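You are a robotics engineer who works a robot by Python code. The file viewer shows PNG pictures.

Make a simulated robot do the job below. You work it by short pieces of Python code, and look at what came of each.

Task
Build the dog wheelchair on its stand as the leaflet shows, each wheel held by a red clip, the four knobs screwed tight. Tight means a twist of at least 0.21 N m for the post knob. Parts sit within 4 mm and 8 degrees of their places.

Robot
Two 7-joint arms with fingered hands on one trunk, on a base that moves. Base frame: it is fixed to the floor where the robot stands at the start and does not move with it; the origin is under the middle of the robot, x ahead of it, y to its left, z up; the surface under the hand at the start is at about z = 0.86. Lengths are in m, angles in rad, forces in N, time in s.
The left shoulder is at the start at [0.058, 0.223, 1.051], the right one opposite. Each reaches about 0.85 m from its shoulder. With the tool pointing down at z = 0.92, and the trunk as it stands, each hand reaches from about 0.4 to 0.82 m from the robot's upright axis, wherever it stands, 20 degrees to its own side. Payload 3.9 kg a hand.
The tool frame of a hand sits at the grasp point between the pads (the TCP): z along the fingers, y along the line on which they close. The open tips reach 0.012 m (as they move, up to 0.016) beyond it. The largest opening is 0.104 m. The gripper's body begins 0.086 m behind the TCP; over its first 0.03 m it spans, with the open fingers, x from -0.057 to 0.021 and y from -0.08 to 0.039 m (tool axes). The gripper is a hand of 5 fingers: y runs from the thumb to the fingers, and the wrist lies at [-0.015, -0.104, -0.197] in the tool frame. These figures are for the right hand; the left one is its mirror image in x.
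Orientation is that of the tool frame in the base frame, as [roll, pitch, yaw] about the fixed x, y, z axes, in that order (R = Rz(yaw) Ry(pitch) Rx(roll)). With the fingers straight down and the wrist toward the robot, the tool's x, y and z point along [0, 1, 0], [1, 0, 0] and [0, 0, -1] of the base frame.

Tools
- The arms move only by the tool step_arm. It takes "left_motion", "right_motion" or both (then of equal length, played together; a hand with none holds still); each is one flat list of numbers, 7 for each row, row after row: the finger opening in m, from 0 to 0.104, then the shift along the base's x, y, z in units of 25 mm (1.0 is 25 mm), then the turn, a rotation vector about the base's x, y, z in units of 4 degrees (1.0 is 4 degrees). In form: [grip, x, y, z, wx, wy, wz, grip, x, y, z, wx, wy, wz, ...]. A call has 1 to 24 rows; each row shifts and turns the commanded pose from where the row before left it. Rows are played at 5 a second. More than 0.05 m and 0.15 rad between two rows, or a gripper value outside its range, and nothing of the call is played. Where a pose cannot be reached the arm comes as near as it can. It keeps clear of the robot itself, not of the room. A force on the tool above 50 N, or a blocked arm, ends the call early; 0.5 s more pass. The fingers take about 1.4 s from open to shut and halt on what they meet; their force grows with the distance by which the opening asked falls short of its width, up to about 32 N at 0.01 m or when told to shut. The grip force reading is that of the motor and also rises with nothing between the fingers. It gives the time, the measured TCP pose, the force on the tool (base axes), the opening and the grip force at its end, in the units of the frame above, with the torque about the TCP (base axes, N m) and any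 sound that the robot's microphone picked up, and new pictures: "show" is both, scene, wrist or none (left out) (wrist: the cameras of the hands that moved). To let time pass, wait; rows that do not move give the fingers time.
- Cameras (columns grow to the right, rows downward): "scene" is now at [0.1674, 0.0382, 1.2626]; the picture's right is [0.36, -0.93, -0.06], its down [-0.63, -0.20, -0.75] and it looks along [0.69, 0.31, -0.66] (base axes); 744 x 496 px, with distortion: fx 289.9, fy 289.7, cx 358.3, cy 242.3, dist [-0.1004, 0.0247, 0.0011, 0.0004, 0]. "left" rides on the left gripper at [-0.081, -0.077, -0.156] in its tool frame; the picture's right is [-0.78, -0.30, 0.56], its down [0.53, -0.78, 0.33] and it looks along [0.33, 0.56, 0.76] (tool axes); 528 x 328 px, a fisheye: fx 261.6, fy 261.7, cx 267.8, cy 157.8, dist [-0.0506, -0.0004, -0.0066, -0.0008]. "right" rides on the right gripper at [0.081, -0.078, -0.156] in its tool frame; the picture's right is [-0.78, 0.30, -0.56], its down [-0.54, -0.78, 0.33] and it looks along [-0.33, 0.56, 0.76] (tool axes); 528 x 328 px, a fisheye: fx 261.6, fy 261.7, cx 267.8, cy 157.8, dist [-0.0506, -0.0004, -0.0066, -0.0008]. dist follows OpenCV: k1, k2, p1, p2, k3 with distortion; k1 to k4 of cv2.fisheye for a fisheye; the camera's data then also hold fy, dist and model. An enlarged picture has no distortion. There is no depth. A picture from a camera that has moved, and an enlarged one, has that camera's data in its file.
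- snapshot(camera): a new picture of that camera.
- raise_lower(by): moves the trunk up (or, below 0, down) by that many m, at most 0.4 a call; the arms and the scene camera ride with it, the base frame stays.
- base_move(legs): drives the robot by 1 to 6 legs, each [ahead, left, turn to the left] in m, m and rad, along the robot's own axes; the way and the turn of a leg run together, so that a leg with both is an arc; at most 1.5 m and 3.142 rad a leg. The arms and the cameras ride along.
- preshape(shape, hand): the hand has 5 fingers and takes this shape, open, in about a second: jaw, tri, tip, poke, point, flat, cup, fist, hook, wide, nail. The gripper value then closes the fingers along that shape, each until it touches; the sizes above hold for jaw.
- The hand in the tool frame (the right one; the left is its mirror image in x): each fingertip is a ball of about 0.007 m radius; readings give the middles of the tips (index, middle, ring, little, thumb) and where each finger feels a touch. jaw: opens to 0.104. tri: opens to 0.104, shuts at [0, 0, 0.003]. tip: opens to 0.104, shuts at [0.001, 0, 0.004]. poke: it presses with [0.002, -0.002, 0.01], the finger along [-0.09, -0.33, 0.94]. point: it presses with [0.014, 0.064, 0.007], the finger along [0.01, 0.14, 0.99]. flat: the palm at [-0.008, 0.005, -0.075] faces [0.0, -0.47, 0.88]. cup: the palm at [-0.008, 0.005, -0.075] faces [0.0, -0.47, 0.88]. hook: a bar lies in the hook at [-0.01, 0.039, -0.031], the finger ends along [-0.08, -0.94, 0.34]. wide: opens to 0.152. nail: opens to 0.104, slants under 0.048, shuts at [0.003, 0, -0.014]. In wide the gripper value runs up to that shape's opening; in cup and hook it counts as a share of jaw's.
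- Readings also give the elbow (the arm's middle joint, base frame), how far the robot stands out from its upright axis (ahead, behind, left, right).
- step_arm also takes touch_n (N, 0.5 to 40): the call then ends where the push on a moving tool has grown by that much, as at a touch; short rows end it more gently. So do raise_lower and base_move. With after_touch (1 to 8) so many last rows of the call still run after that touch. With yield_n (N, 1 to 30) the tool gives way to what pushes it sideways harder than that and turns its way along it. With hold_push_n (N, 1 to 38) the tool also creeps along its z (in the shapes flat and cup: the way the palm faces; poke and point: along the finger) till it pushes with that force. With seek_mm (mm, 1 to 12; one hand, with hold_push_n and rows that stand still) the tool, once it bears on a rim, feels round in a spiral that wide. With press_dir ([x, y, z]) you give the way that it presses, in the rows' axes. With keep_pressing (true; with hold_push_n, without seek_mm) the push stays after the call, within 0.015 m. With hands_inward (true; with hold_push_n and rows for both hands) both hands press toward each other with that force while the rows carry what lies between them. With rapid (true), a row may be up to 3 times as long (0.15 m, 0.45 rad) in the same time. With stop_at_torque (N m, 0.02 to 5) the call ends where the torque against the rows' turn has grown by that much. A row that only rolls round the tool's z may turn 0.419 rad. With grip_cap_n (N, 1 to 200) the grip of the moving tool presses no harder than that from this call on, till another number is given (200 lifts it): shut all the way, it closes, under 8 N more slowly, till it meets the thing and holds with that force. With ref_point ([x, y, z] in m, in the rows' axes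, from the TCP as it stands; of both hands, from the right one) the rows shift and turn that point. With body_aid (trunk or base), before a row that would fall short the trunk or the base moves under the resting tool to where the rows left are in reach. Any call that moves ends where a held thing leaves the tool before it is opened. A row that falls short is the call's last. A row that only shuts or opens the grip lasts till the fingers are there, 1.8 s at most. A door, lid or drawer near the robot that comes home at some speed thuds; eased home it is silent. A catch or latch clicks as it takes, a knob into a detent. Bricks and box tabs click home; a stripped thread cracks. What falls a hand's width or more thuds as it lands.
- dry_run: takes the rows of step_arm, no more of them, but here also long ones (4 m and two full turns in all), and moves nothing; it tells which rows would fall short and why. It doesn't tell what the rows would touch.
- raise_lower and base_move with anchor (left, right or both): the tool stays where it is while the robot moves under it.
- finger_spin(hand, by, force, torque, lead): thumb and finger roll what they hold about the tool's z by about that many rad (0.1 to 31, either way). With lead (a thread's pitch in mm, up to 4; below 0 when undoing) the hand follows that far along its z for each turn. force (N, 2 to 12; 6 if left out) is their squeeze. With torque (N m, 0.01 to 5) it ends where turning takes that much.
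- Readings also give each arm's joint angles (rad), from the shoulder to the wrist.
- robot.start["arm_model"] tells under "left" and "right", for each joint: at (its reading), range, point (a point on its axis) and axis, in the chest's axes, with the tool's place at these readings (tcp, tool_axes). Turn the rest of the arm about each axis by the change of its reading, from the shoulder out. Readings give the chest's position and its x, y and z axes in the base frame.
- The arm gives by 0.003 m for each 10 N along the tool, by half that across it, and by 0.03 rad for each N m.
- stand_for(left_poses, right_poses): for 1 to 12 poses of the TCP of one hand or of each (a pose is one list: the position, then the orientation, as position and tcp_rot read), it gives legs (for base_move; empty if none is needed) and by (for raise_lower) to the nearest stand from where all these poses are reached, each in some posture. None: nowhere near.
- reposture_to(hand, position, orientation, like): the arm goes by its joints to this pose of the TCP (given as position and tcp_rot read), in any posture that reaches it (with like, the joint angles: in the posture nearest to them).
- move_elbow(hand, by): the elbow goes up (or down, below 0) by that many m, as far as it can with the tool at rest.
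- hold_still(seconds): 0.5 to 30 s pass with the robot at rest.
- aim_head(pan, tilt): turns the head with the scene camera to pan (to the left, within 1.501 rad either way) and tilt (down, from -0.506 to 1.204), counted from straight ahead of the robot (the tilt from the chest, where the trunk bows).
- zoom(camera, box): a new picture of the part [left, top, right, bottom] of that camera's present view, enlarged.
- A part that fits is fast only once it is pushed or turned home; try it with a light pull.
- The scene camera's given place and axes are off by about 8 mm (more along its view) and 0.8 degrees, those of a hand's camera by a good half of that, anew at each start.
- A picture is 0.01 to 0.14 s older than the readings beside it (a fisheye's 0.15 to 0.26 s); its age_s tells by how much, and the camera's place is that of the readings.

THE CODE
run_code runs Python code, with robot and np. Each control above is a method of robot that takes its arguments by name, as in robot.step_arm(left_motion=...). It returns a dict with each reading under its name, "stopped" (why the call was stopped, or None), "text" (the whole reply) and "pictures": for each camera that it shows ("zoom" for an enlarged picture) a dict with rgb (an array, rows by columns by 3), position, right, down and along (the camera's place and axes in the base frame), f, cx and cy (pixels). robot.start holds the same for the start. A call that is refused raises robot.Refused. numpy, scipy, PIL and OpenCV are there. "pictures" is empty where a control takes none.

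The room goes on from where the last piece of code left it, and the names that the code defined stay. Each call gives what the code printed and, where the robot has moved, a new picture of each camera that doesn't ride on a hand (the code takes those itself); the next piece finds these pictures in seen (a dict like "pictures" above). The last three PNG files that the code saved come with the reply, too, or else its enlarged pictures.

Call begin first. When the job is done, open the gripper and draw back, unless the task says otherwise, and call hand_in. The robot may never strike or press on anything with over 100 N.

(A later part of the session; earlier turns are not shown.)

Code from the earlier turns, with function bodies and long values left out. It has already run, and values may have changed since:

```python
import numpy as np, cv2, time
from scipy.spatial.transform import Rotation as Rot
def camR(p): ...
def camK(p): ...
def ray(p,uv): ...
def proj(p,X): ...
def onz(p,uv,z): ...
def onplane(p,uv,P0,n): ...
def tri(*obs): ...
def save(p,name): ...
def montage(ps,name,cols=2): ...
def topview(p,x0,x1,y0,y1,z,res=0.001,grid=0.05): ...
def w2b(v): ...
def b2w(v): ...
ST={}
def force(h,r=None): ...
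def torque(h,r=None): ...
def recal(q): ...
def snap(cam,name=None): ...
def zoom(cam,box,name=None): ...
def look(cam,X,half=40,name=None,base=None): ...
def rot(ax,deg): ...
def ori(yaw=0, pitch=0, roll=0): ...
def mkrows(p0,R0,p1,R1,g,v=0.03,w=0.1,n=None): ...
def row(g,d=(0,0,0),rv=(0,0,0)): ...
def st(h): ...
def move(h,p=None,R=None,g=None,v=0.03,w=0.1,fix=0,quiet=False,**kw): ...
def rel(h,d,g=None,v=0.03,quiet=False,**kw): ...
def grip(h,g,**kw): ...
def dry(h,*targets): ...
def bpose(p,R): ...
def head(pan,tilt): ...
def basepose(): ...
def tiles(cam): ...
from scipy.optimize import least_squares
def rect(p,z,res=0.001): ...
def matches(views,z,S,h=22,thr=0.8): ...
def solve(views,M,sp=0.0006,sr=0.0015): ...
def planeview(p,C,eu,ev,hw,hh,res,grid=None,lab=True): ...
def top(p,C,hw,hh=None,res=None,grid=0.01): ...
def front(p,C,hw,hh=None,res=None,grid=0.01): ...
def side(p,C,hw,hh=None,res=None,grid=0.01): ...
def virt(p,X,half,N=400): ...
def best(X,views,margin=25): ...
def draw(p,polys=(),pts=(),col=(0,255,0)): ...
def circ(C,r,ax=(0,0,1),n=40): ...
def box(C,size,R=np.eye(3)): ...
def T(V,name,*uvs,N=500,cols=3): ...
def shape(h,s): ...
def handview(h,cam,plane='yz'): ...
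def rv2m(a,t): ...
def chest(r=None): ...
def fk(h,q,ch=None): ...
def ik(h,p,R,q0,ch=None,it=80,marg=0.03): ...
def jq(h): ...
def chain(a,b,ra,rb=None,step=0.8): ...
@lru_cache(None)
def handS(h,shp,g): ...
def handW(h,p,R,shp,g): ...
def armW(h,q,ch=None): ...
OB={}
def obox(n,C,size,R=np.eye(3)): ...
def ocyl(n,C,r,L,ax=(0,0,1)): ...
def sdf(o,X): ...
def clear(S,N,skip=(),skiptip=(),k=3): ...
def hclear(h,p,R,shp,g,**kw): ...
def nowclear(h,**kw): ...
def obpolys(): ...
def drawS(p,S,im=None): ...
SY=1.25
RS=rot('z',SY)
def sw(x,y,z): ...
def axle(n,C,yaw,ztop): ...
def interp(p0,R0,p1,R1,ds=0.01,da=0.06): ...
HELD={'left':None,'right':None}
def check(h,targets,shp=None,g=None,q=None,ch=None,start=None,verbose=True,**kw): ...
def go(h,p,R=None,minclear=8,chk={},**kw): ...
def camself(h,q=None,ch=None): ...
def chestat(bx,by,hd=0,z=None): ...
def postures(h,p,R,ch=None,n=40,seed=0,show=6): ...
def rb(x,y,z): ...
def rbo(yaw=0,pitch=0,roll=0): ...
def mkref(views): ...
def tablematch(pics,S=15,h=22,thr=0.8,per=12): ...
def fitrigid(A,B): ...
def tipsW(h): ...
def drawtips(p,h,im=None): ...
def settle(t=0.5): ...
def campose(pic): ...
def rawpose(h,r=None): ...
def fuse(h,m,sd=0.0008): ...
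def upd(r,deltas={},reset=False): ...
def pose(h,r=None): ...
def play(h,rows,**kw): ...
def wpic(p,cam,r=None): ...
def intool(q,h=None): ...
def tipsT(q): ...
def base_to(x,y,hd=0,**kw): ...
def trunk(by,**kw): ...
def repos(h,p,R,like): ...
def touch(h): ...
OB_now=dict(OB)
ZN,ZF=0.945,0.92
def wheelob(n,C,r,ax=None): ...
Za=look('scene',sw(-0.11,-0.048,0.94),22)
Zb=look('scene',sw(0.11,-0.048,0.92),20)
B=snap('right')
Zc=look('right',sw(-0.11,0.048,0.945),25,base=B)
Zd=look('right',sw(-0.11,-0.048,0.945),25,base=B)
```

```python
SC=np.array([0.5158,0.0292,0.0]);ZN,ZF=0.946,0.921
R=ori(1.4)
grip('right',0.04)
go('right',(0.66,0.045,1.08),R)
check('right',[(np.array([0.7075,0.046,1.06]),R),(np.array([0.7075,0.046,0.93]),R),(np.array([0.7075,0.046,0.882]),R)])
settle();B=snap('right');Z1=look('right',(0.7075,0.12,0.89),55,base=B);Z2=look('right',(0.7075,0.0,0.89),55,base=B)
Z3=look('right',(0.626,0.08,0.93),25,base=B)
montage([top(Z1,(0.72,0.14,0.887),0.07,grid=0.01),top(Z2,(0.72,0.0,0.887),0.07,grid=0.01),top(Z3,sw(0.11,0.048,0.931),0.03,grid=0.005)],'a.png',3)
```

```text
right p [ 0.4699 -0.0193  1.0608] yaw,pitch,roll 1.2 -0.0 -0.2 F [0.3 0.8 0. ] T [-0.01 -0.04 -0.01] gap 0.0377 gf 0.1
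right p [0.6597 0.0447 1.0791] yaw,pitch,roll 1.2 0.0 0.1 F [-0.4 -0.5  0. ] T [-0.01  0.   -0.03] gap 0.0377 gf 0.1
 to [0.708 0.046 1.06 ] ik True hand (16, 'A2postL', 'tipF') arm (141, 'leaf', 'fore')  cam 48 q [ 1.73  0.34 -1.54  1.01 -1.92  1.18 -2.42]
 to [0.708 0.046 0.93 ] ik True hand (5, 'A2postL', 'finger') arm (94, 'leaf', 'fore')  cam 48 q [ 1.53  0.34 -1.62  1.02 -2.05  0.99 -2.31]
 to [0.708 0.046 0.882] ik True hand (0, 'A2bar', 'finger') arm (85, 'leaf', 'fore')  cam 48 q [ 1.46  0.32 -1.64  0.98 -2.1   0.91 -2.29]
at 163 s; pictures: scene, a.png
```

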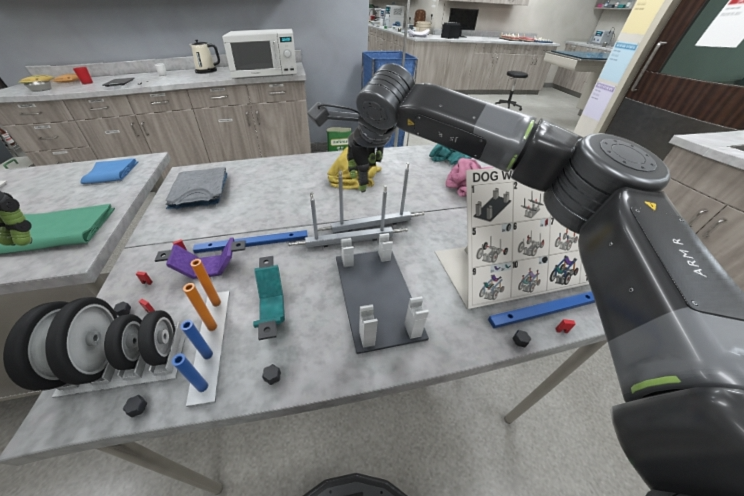

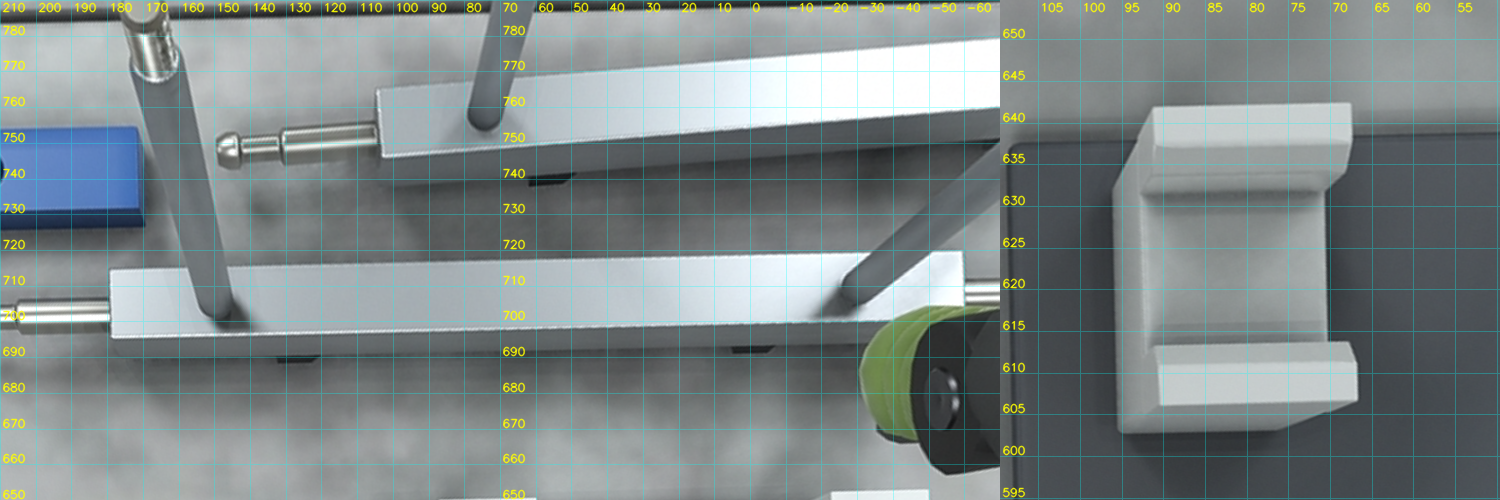

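```python
R=ori(1.25)
move('right',(0.706,0.0465,1.06),R,g=0.034)
move('right',(0.707,0.0465,0.94),R,v=0.015,touch_n=4)
move('right',(0.708,0.0465,0.90),R,v=0.008,touch_n=4)
settle();B=snap('right');Z1=look('right',(0.7075,0.05,0.89),50,base=B);save(tipsT(Z1),'a.png');print(nowclear('right'))
```

```text
right p [0.7055 0.0464 1.0601] yaw,pitch,roll 1.2 -0.1 0.1 F [-0.5  0.2 -0.1] T [-0.01  0.   -0.01] gap 0.0354 gf 0.0
right p [0.7074 0.0458 0.9405] yaw,pitch,roll 1.7 -0.0 0.0 F [ 0.1 -1.  -0.1] T [-0.01 -0.03 -0.03] gap 0.0354 gf 0.0
right p [0.7085 0.0469 0.9005] yaw,pitch,roll 1.3 -0.1 -0.2 F [-0.5  0.9 -1.3] T [ 0.01 -0.   -0.01] gap 0.0354 gf 0.1
([(4, 'A2postL', 'finger'), (10, 'A1bar', 'tipT'), (11, 'A2bar', 'tipF')], [(89, 'leaf', 'fore'), (97, 'A1postR', 'fore'), (123, 'A2postL', 'fore')])
at 173 s; pictures: scene, a.png
```

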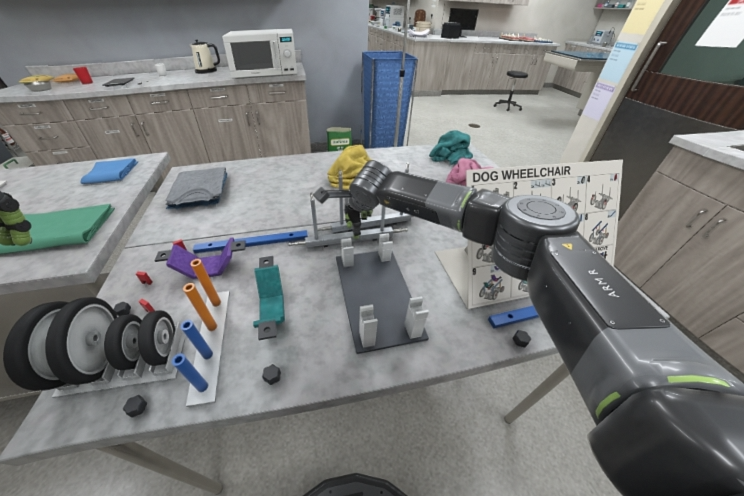

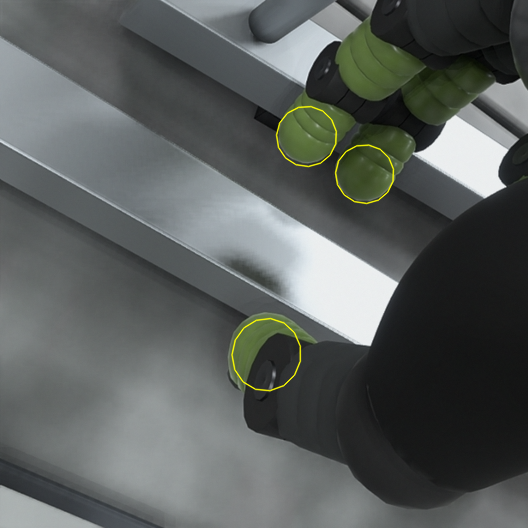

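```python
move('right',(0.7075,0.0465,0.881),R,g=0.032,v=0.005,touch_n=4)
grip('right',0.0,grip_cap_n=30);touch('right')
G0=pose('right')
rel('right',(0,0,0.02),v=0.005);touch('right')
settle();B=snap('right');S=snap('scene');Z1=look('scene',(0.7075,0.06,0.95),50,base=S);montage([B,Z1],'a.png');print(ST['text'].split('right_mean force')[1][:30])
```

```text
right p [0.7075 0.0461 0.881 ] yaw,pitch,roll 1.2 -0.1 -0.2 F [-0.5  0.4  0.2] T [ 0.   -0.06  0.  ] gap 0.0299 gf 0.0
right p [0.7074 0.0458 0.8809] yaw,pitch,roll 1.2 -0.1 -0.1 F [-0.6  1.2  1. ] T [ 0.04 -0.01 -0.03] gap 0.011 gf 30.3
right touch ['right_touch: [[0.0092, 0.0084, 0.0042], [-0.0037, 0.0094, 0.0048], -, -, [-0.0006, -0.0116, 0.0023]]'] tips [[0.0099, 0.0116, 0.0045], [-0.0051, 0.0139, 0.0039], [-0.0012, -0.0147, 0.0031]]
right p [0.7076 0.0458 0.9011] yaw,pitch,roll 1.3 -0.1 -0.2 F [-0.9  0.4 -2.8] T [-0.04 -0.02  0.01] gap 0.0105 gf 30.1
right touch ['right_touch: [[0.0102, 0.0093, 0.0039], [-0.0049, 0.0085, 0.0027], -, -, [0.0027, -0.0106, 0.0028]]'] tips [[0.0102, 0.0136, 0.0041], [-0.005, 0.013, 0.0034], [0.0033, -0.0166, 0.0031]]
: [0.0, -0.03, -2.3]
right_ft_
at 177 s; pictures: scene, a.png
```

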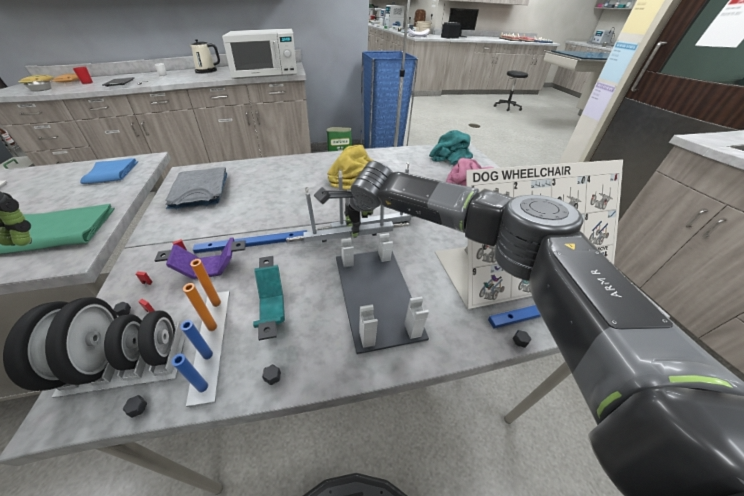

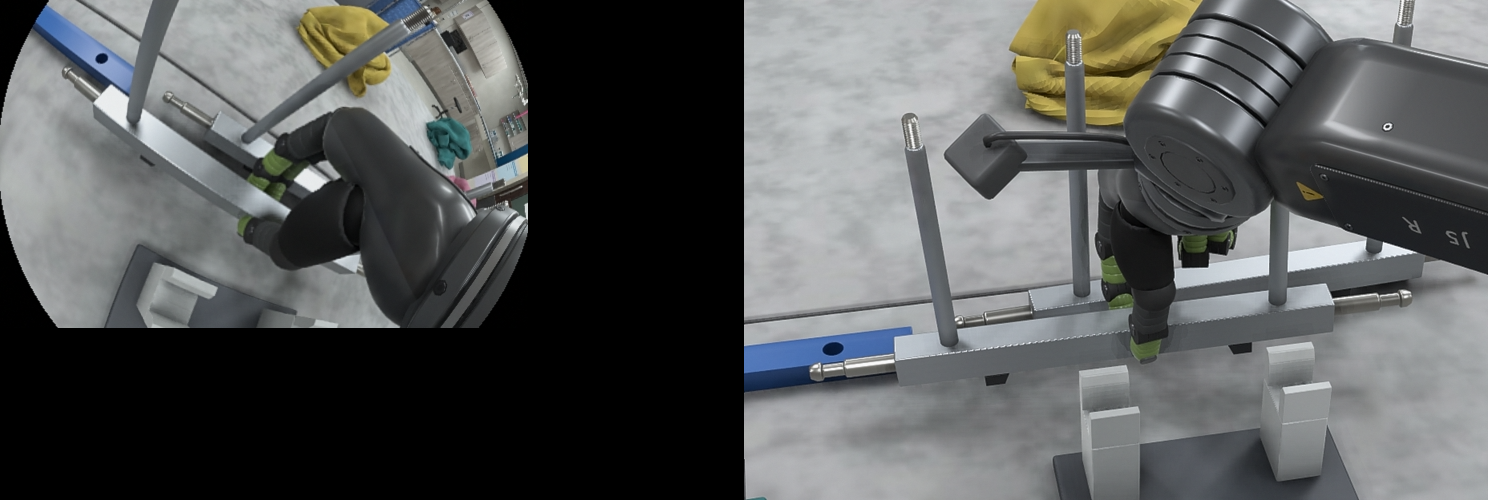

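```python
def rmob(pref):
    for k in [k for k in OB if k.startswith(pref)]: del OB[k]
rmob('A1')
def axlepolys(C,R,zt):
    L=box(C,(0.02,0.24,0.02),R)
    for s in(1,-1):
        L+=[C+np.array([[0,s*0.09,0.01],[0,s*0.09,zt]])@R.T,C+np.array([[0,s*0.12,0],[0,s*0.166,0]])@R.T]
    return L
def axleS(zt):
    return np.vstack([chain((0,-0.12,0),(0,0.12,0),0.016),chain((0,-0.162,0),(0,0.162,0),0.005)]+[chain((0,s*0.09,0),(0,s*0.09,zt),0.0055) for s in(1,-1)])
def attach(h,C,R,G=None):
    p,Rt=G or pose(h);return Rt.T@(np.array(C)-p),Rt.T@R
def objpose(h,rel_,G=None):
    p,Rt=G or pose(h);return p+Rt@rel_[0],Rt@rel_[1]
def toolfor(rel_,C,R):
    Rt=R@rel_[1].T;return np.array(C)-Rt@rel_[0],Rt
def setheld(h,rel_,S): HELD[h]=np.c_[S[:,:3]@rel_[1].T+rel_[0],S[:,3]]
REL=attach('right',(0.7077,0.0598,0.877),rot('z',1.25),G0);setheld('right',REL,axleS(0.148))
R=ori(1.25)
move('right',(0.695,0.043,0.93),R,v=0.01)
go('right',(0.68,0.04,0.995),R,v=0.015)
p,R=toolfor(REL,sw(-0.11,0,0.985),RS)
go('right',p,R,v=0.02);touch('right');print(jq('right'),nowclear('right'))
S=head(-0.35,0.85);settle();B=snap('right');S=snap('scene')
C,Ro=objpose('right',REL)
Z1=look('scene',C+[0,0,0.04],85,base=S);Z2=look('right',C+[0,0.08,0],85,base=B)
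montage([draw(z,axlepolys(C,Ro,0.148)) for z in(Z1,Z2)],'a.png')
```

```text
right p [0.6949 0.0429 0.9299] yaw,pitch,roll 1.1 -0.2 0.0 F [ 0.5 -0.5 -3. ] T [-0.03  0.02 -0.04] gap 0.0106 gf 29.4
right p [0.6802 0.0403 0.9951] yaw,pitch,roll 1.2 -0.2 0.0 F [-0.2  0.4 -2.2] T [-0.06  0.01  0.03] gap 0.01 gf 30.3
right p [0.4055 0.0127 0.9889] yaw,pitch,roll 1.1 0.1 -0.1 F [-1.1 -0.5 -2.6] T [-0.05 -0.02  0.01] gap 0.0105 gf 29.9
right touch ['right_touch: [[0.0101, 0.0096, 0.0044], [-0.0106, 0.0104, 0.0042], -, -, [-0.0004, -0.0102, 0.0027]]'] tips [[0.0103, 0.0144, 0.0042], [-0.0099, 0.0143, 0.0052], [0.0004, -0.0138, 0.002]]
[ 1.676  0.92  -1.614  2.412 -2.178  1.497 -1.63 ] ([(25, 'pillarNR', 'tipF'), (44, 'pillarNL', 'tipF'), (110, 'plate', 'tipF')], [(208, 'pillarNR', 'fore'), (217, 'pillarNL', 'fore'), (235, 'leafgusset', 'elbow')])
at 185 s; pictures: scene, a.png
```

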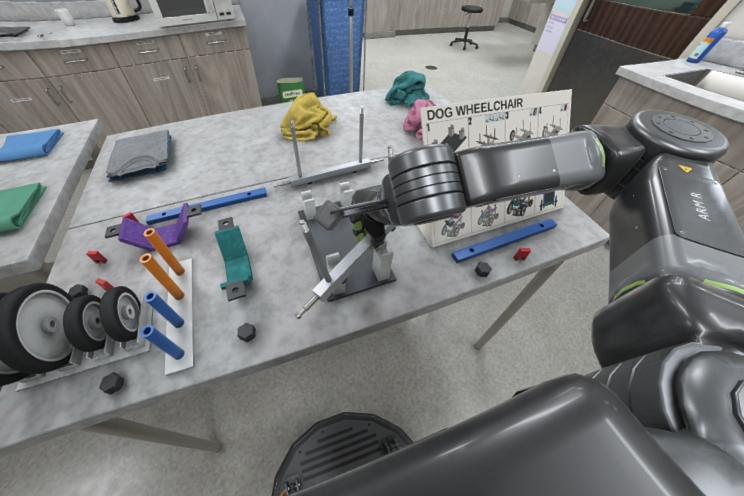

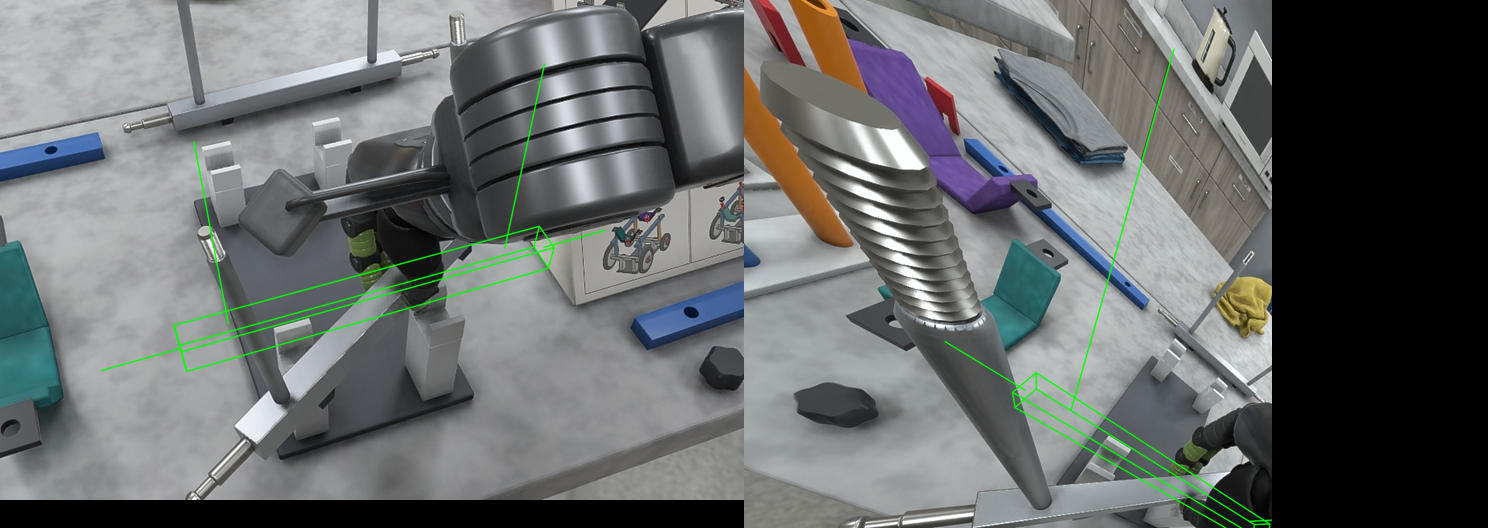

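```python
st('right');touch('right');print(ST['text'])
save(B,'a.png');save(draw(Z1,obpolys()),'b.png')
```

```text
right p [0.4046 0.0124 0.9901] yaw,pitch,roll 1.2 0.1 -0.1 F [ 0.7  0.6 -2.1] T [-0.03 -0.   -0.02] gap 0.0102 gf 29.7
right touch ['right_touch: [[0.0089, 0.0055, 0.0034], [-0.0084, 0.0125, 0.0044], -, -, [-0.0064, -0.011, 0.0022]]'] tips [[0.0102, 0.0097, 0.0035], [-0.0083, 0.0159, 0.0053], [-0.0088, -0.0139, 0.0027]]
clock: 185.1
left_position: [0.2288, 0.5792, 1.1986]
left_tcp_rot: [3.141, -0.001, 1.669]
left_force: [0.5, 0.1, 0.5]
left_mean force: [-0.05, 0.34, 0.1]
left_ft_torque: [-0.02, -0.01, 0.03]
left_finger_gap: 0.0427
left_grasp_force: 0.0
left_shape: tri
left_fingertips: [[-0.009, 0.0292, 0.0037], [0.0078, 0.029, 0.0041], [0.0249, -0.0069, -0.0547], [0.0367, -0.0084, -0.0622], [0.0005, -0.0294, 0.003]]
left_joint angles: [1.562, 1.311, -0.681, 2.096, 1.623, -1.775, 0.579]
left_elbow: [-0.0588, 0.7107, 1.1912]
right_position: [0.3861, 0.1192, 0.9907]
right_tcp_rot: [3.14, 0.002, 1.861]
right_force: [0.5, 0.8, -2.1]
right_mean force: [-0.43, -0.49, -2.83]
right_ft_torque: [-0.03, -0.01, -0.02]
right_finger_gap: 0.0102
right_grasp_force: 29.7
right_shape: tri
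right_fingertips: [[0.0102, 0.0097, 0.0035], [-0.0083, 0.0159, 0.0053], [-0.0251, -0.005, -0.0656], [-0.0377, -0.0043, -0.0698], [-0.0088, -0.0139, 0.0027]]
right_touch: [[0.0089, 0.0055, 0.0034], [-0.0084, 0.0125, 0.0044], -, -, [-0.0064, -0.011, 0.0022]]
right_joint angles: [1.677, 0.92, -1.613, 2.414, -2.176, 1.499, -1.63]
right_elbow: [0.3299, -0.2275, 1.1936]
trunk travel left (down, up): [-0.295, 0.097]
robot x, y, heading: [-0.0192, 0.1669, 0.276]
stands out: [0.437, 0.37, 0.612, 0.535]
chest position: [-0.0424, 0.1601, 1.1809]
chest axes: [[0.9609, 0.2745, -0.0352], [-0.2747, 0.9615, -0.0006], [0.0337, 0.0102, 0.9994]]
head pan, tilt: [-0.351, 0.85]
at 185 s; pictures: a.png, b.png
```

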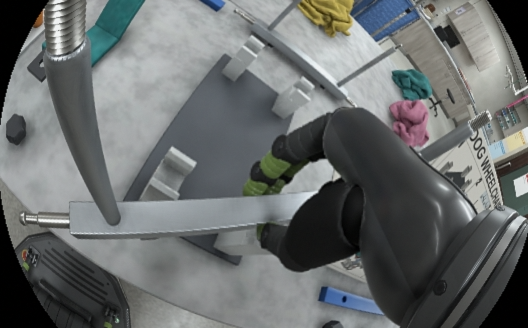

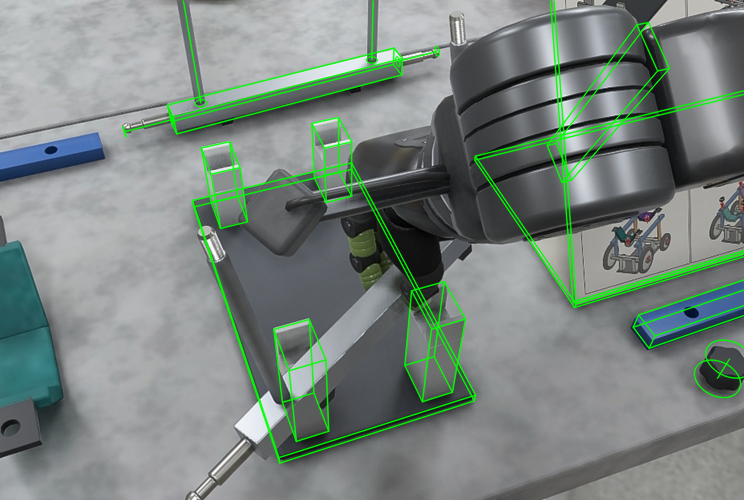

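```python
def ft(h):
    t=np.array(ST[h+'_fingertips'])*1000;print('t',ST['clock'],'I',t[0].round(1),'M',t[1].round(1),'T',t[4].round(1),'gf',ST[h+'_grasp_force'],'F',force(h).round(1))
ims=[]
for i in range(4):
    play('right',[row(0.0)],grip_cap_n=15);ft('right');ims.append(snap('right'))
montage(ims,'a.png')
```

```text
t 186.4 I [10.9 14.4  3.4] M [-9.5 12.8  3.2] T [  0.8 -16.4   3.2] gf 15.3 F [ 0.2  0.4 -2.5]
t 186.7 I [10.9 14.4  3.4] M [-9.5 12.8  3.2] T [  0.8 -16.4   3.2] gf 15.1 F [ 0.  -0.3 -1.4]
t 187.0 I [10.9 14.4  3.4] M [-9.5 12.8  3.2] T [  0.8 -16.4   3.2] gf 15.1 F [ 0.6  0.  -2.6]
t 187.3 I [10.9 14.4  3.4] M [-9.5 12.8  3.2] T [  0.8 -16.4   3.2] gf 15.4 F [-0.6  0.1 -3.1]
at 187 s; pictures: scene, a.png
```

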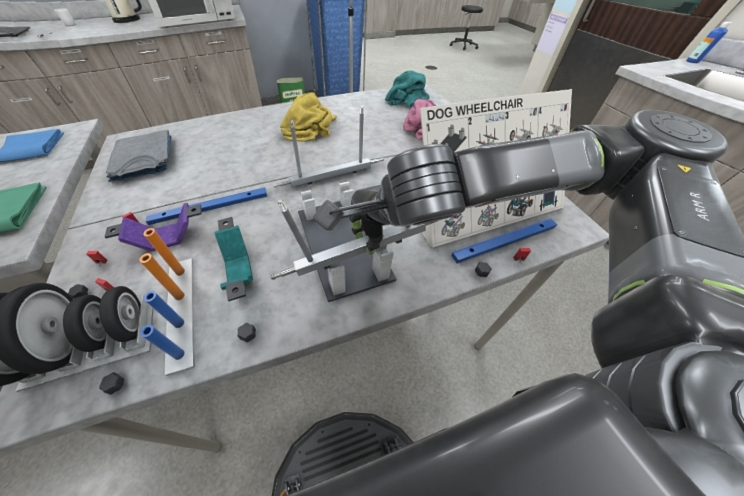

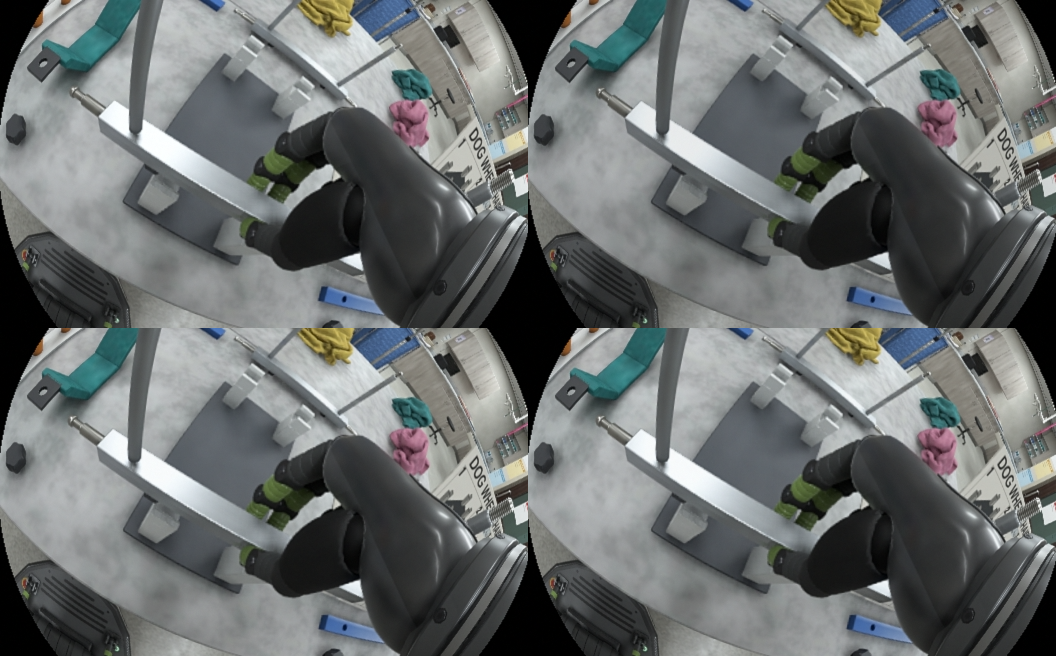

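```python
settle();B=snap('right');S=snap('scene')
C,Ro=objpose('right',REL)
Z1=look('scene',C+[0,0.08,0.05],50,base=S);Z3=look('scene',C+[0,-0.08,0.05],50,base=S);Z2=look('right',C+[0,0.09,0],70,base=B)
VV=[Z1,Z3,Z2,B]
montage([draw(z,axlepolys(C,Ro,0.148)) for z in VV],'a.png')
```

```text
at 188 s; pictures: scene, a.png
```

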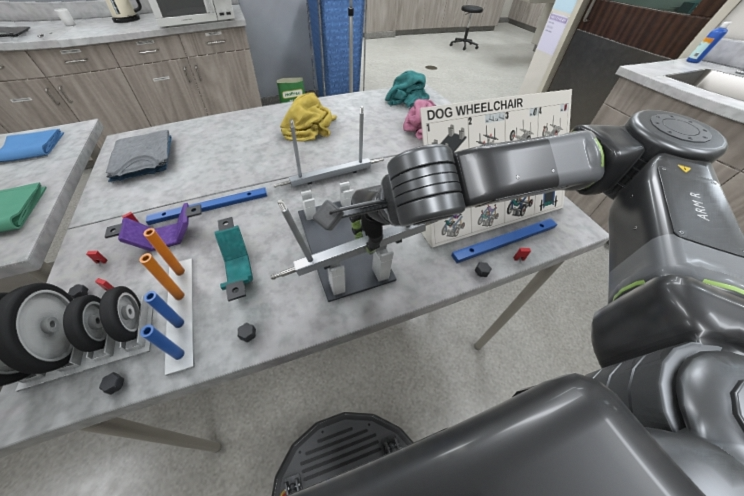

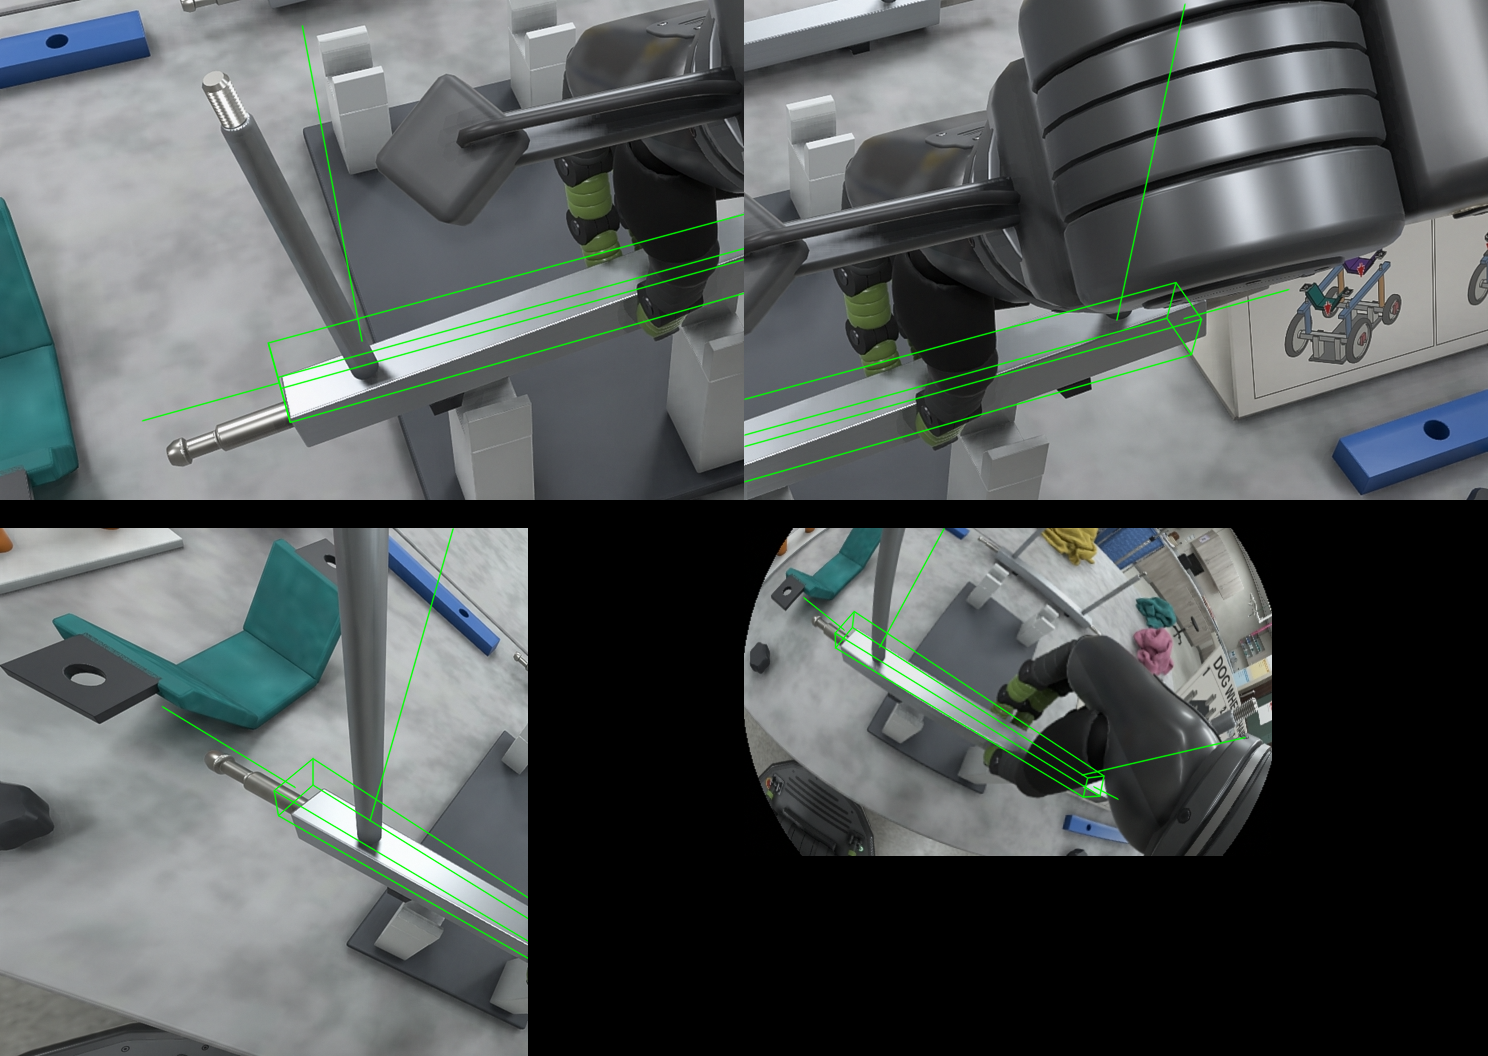

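```python
def mpx(VV,u,v,cols=2):
    h=max(z['rgb'].shape[0] for z in VV);w=max(z['rgb'].shape[1] for z in VV)
    return VV[int(u//w)+cols*int(v//h)],(u%w,v%h)
def fitpose(C0,R0,obs,prior=None):
    def f(x):
        R=Rot.from_rotvec(x[3:]).as_matrix()@R0;e=[]
        for m,(p,uv) in obs:
            X=C0+x[:3]+R@np.array(m);d=ray(p,uv);v=X-p['position'];e+=list((v-d*(v@d))*1000)
        if prior is not None: e+=list(x/np.array(prior))
        return np.array(e)
    s=least_squares(f,np.zeros(6),x_scale=[0.001]*3+[0.01]*3);x=s.x
    R=Rot.from_rotvec(x[3:]).as_matrix()@R0
    print('fit dC',(x[:3]*1000).round(1),'drot',np.degrees(x[3:]).round(1),'res',np.linalg.norm(s.fun[:3*len(obs)].reshape(-1,3),axis=1).round(1))
    return C0+x[:3],R
def Tm(VV,name,*uvs,cols=2):
    X,e=tri(*[mpx(VV,u,v,cols) for u,v in uvs]);print(name,X,'err',(e*1000).round(1));return X
obs=[((0,0.09,0.148),mpx(VV,215,79)),((0,0.166,0),mpx(VV,168,455)),((-0.01,0.12,0.01),mpx(VV,291,420)),((0.01,0.12,0.01),mpx(VV,282,377)),((-0.01,0.12,-0.01),mpx(VV,307,446)),
((-0.01,-0.12,0.01),mpx(VV,1206,300)),((-0.01,-0.12,-0.01),mpx(VV,1206,335)),
((0,0.166,0),mpx(VV,207,760)),((-0.01,0.12,0.01),mpx(VV,296,813)),((0.01,0.12,0.01),mpx(VV,323,788)),((0,-0.09,0.148),mpx(VV,1257,702))]
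C1,R1=fitpose(C,Ro,obs)
montage([draw(z,axlepolys(C1,R1,0.148)) for z in VV],'a.png')
```

```text
fit dC [-1.3 -0.3 -3. ] drot [-10.7   2.9  -3.1] res [0.7 1.2 0.9 0.9 1.2 1.5 1.3 1.9 2.6 0.8 1.7]
at 188 s; pictures: a.png
```

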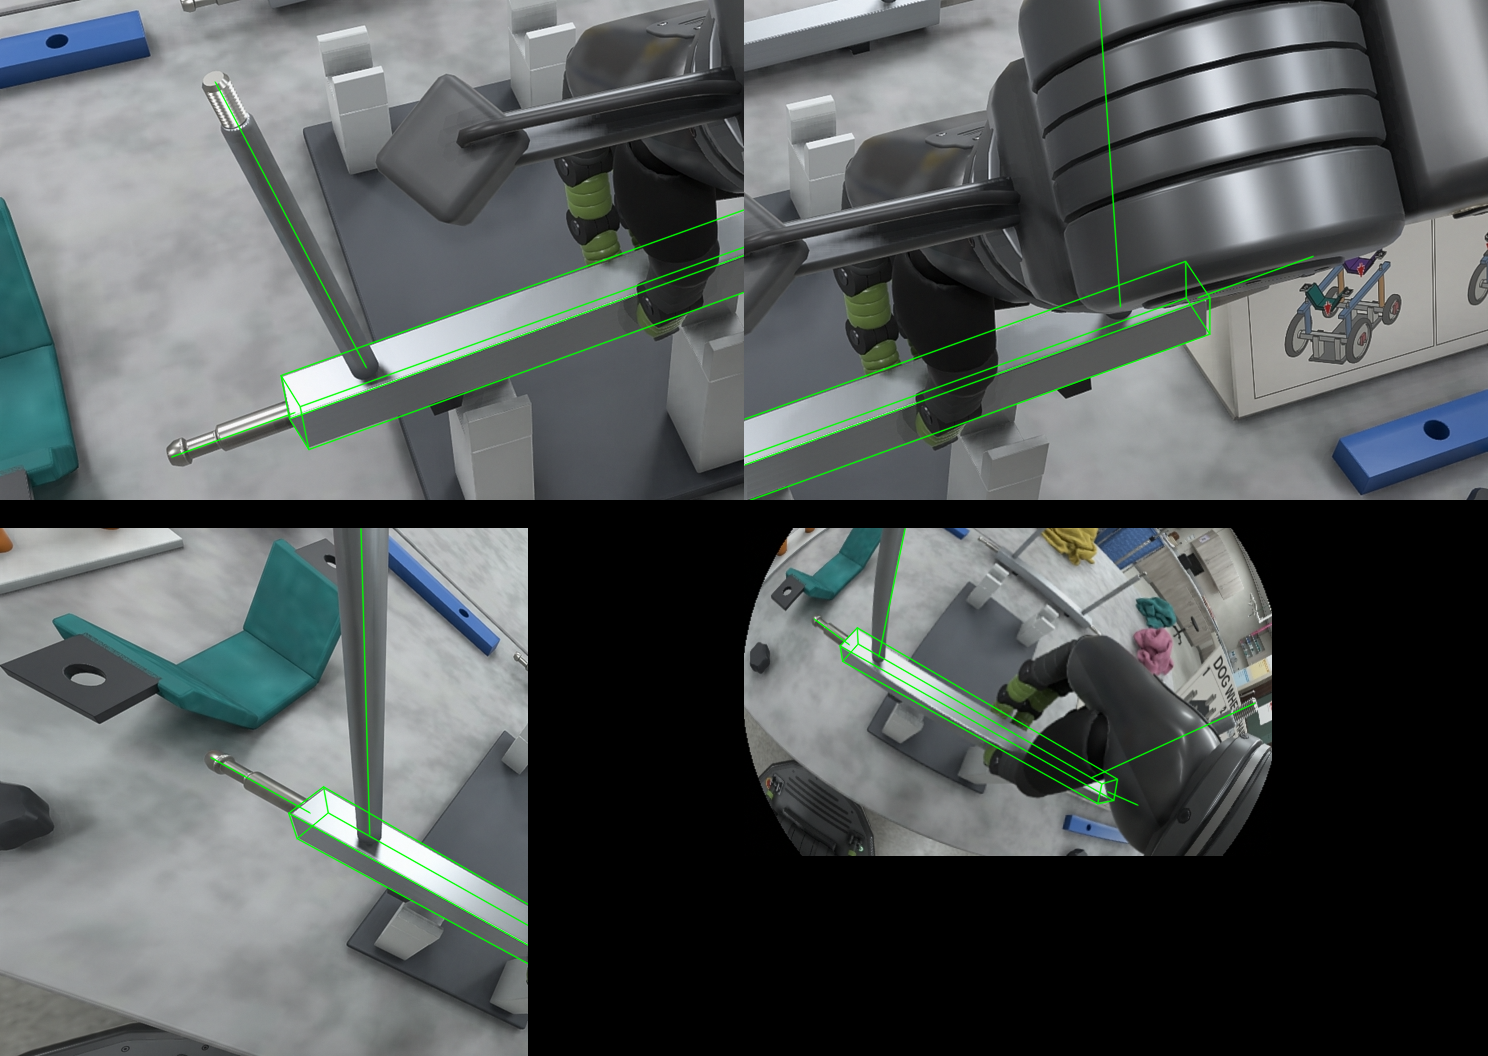

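```python
REL=attach('right',C1,R1);setheld('right',REL,axleS(0.148))
p,R=toolfor(REL,sw(-0.11,0,0.98),RS)
print(dry('right',(p,R)).split('\n')[0],hclear('right',p+[0,0,-0.034],R,'tri',0.015))
move('right',p,R,w=0.03);ft('right')
settle();B=snap('right');S=snap('scene')
C,Ro=objpose('right',REL)
Z1=look('scene',C+[0,0.08,0.05],50,base=S);Z3=look('scene',C+[0,-0.06,0.0],40,base=S);Z2=look('right',C+[0,0.09,0],70,base=B)
VV=[Z1,Z3,Z2,B]
montage([draw(z,axlepolys(C,Ro,0.148)) for z in VV],'a.png')
```

```text
every row is in reach [(6, 'pillarNR', 'tipF'), (34, 'pillarNL', 'tipF'), (71, 'plate', 'tipF')]
right p [0.4078 0.0125 0.9842] yaw,pitch,roll 4.8 3.8 10.3 F [ 0.8 -0.1 -3.2] T [0.02 0.04 0.01] gap 0.0132 gf 15.1
t 189.7 I [10.5 13.1  3.5] M [-9.5 12.8  3.2] T [ -0.7 -16.5   2.8] gf 15.1 F [ 0.8 -0.1 -3.2]
at 190 s; pictures: scene, a.png
```

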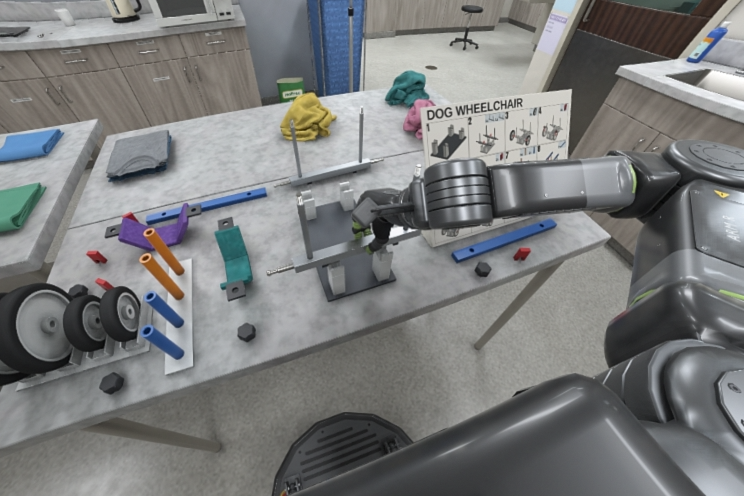

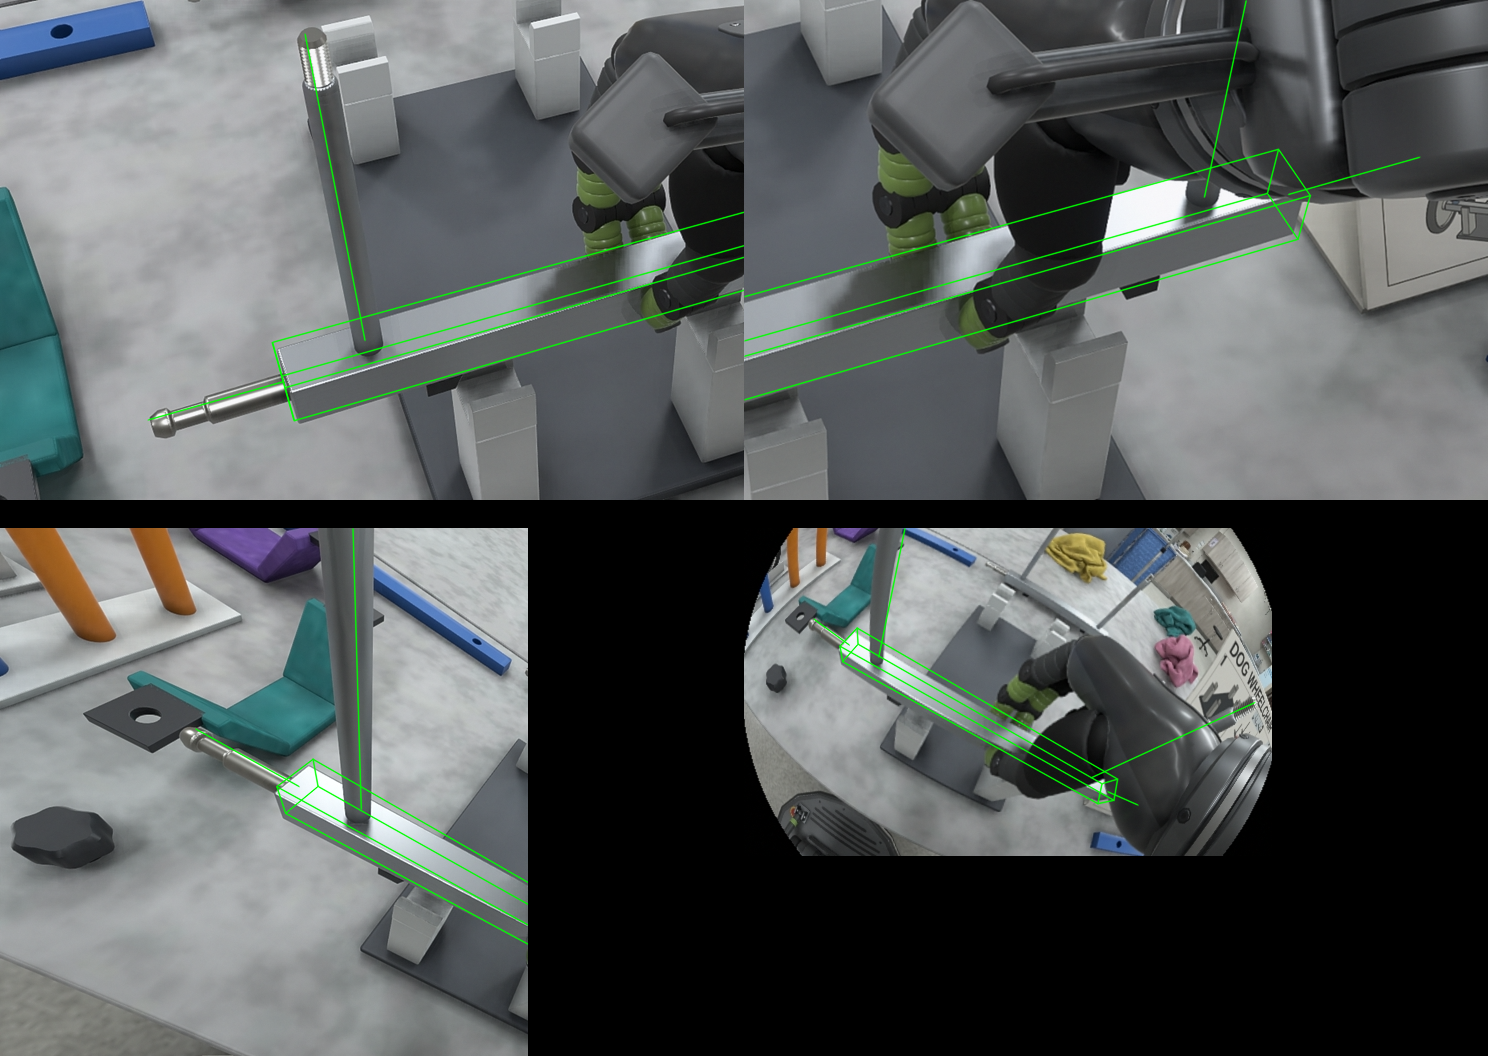

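```python
def mf(h):
    for l in ST['text'].split('\n'):
        if l.startswith(h+'_mean force'): return b2w(eval(l.split(':')[1])).round(2)
rel('right',(0.0012,0,-0.01),v=0.005)
rel('right',(0,0,-0.028),v=0.002,touch_n=5)
settle();print(mf('right'),objpose('right',REL)[0]);ft('right')
B=snap('right');S=snap('scene');C,Ro=sw(-0.11,0,ZN),RS
Z1=look('scene',C+[0,0.06,0.0],35,base=S);Z3=look('scene',C+[0,-0.06,0.0],35,base=S);Z2=look('right',C+[0,0.07,0],60,base=B)
VV=[Z1,Z3,Z2,B]
montage([draw(z,axlepolys(C,Ro,0.148)) for z in VV],'a.png')
```

```text
right p [0.4089 0.0129 0.9741] yaw,pitch,roll 4.8 3.8 10.3 F [ 0.6 -0.3 -2. ] T [-0.05 -0.02  0.  ] gap 0.0132 gf 15.1
  > stopped in row 14 (right hand): the force on the tool changed by as much as was asked; the commanded pose now lies on the row's line, as far along as the tool got
STOPPED: stopped in row 14 (right hand): the force on the tool changed by as much as was asked; the commanded pose now lies on the row's line, as far along as the tool got
right p [0.4087 0.012  0.9514] yaw,pitch,roll 4.6 3.6 10.4 F [-2.2 -0.1 -1.2] T [-0.03  0.02  0.  ] gap 0.0136 gf 15.0
[-2.96 -0.56 -0.68] [0.4073 0.0267 0.947 ]
t 195.2 I [ 8.9 13.7  2.3] M [-9.3 11.7  4.3] T [  0.6 -16.7   3.3] gf 15.3 F [-2.6 -0.5 -1.1]
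at 195 s; pictures: scene, a.png
```

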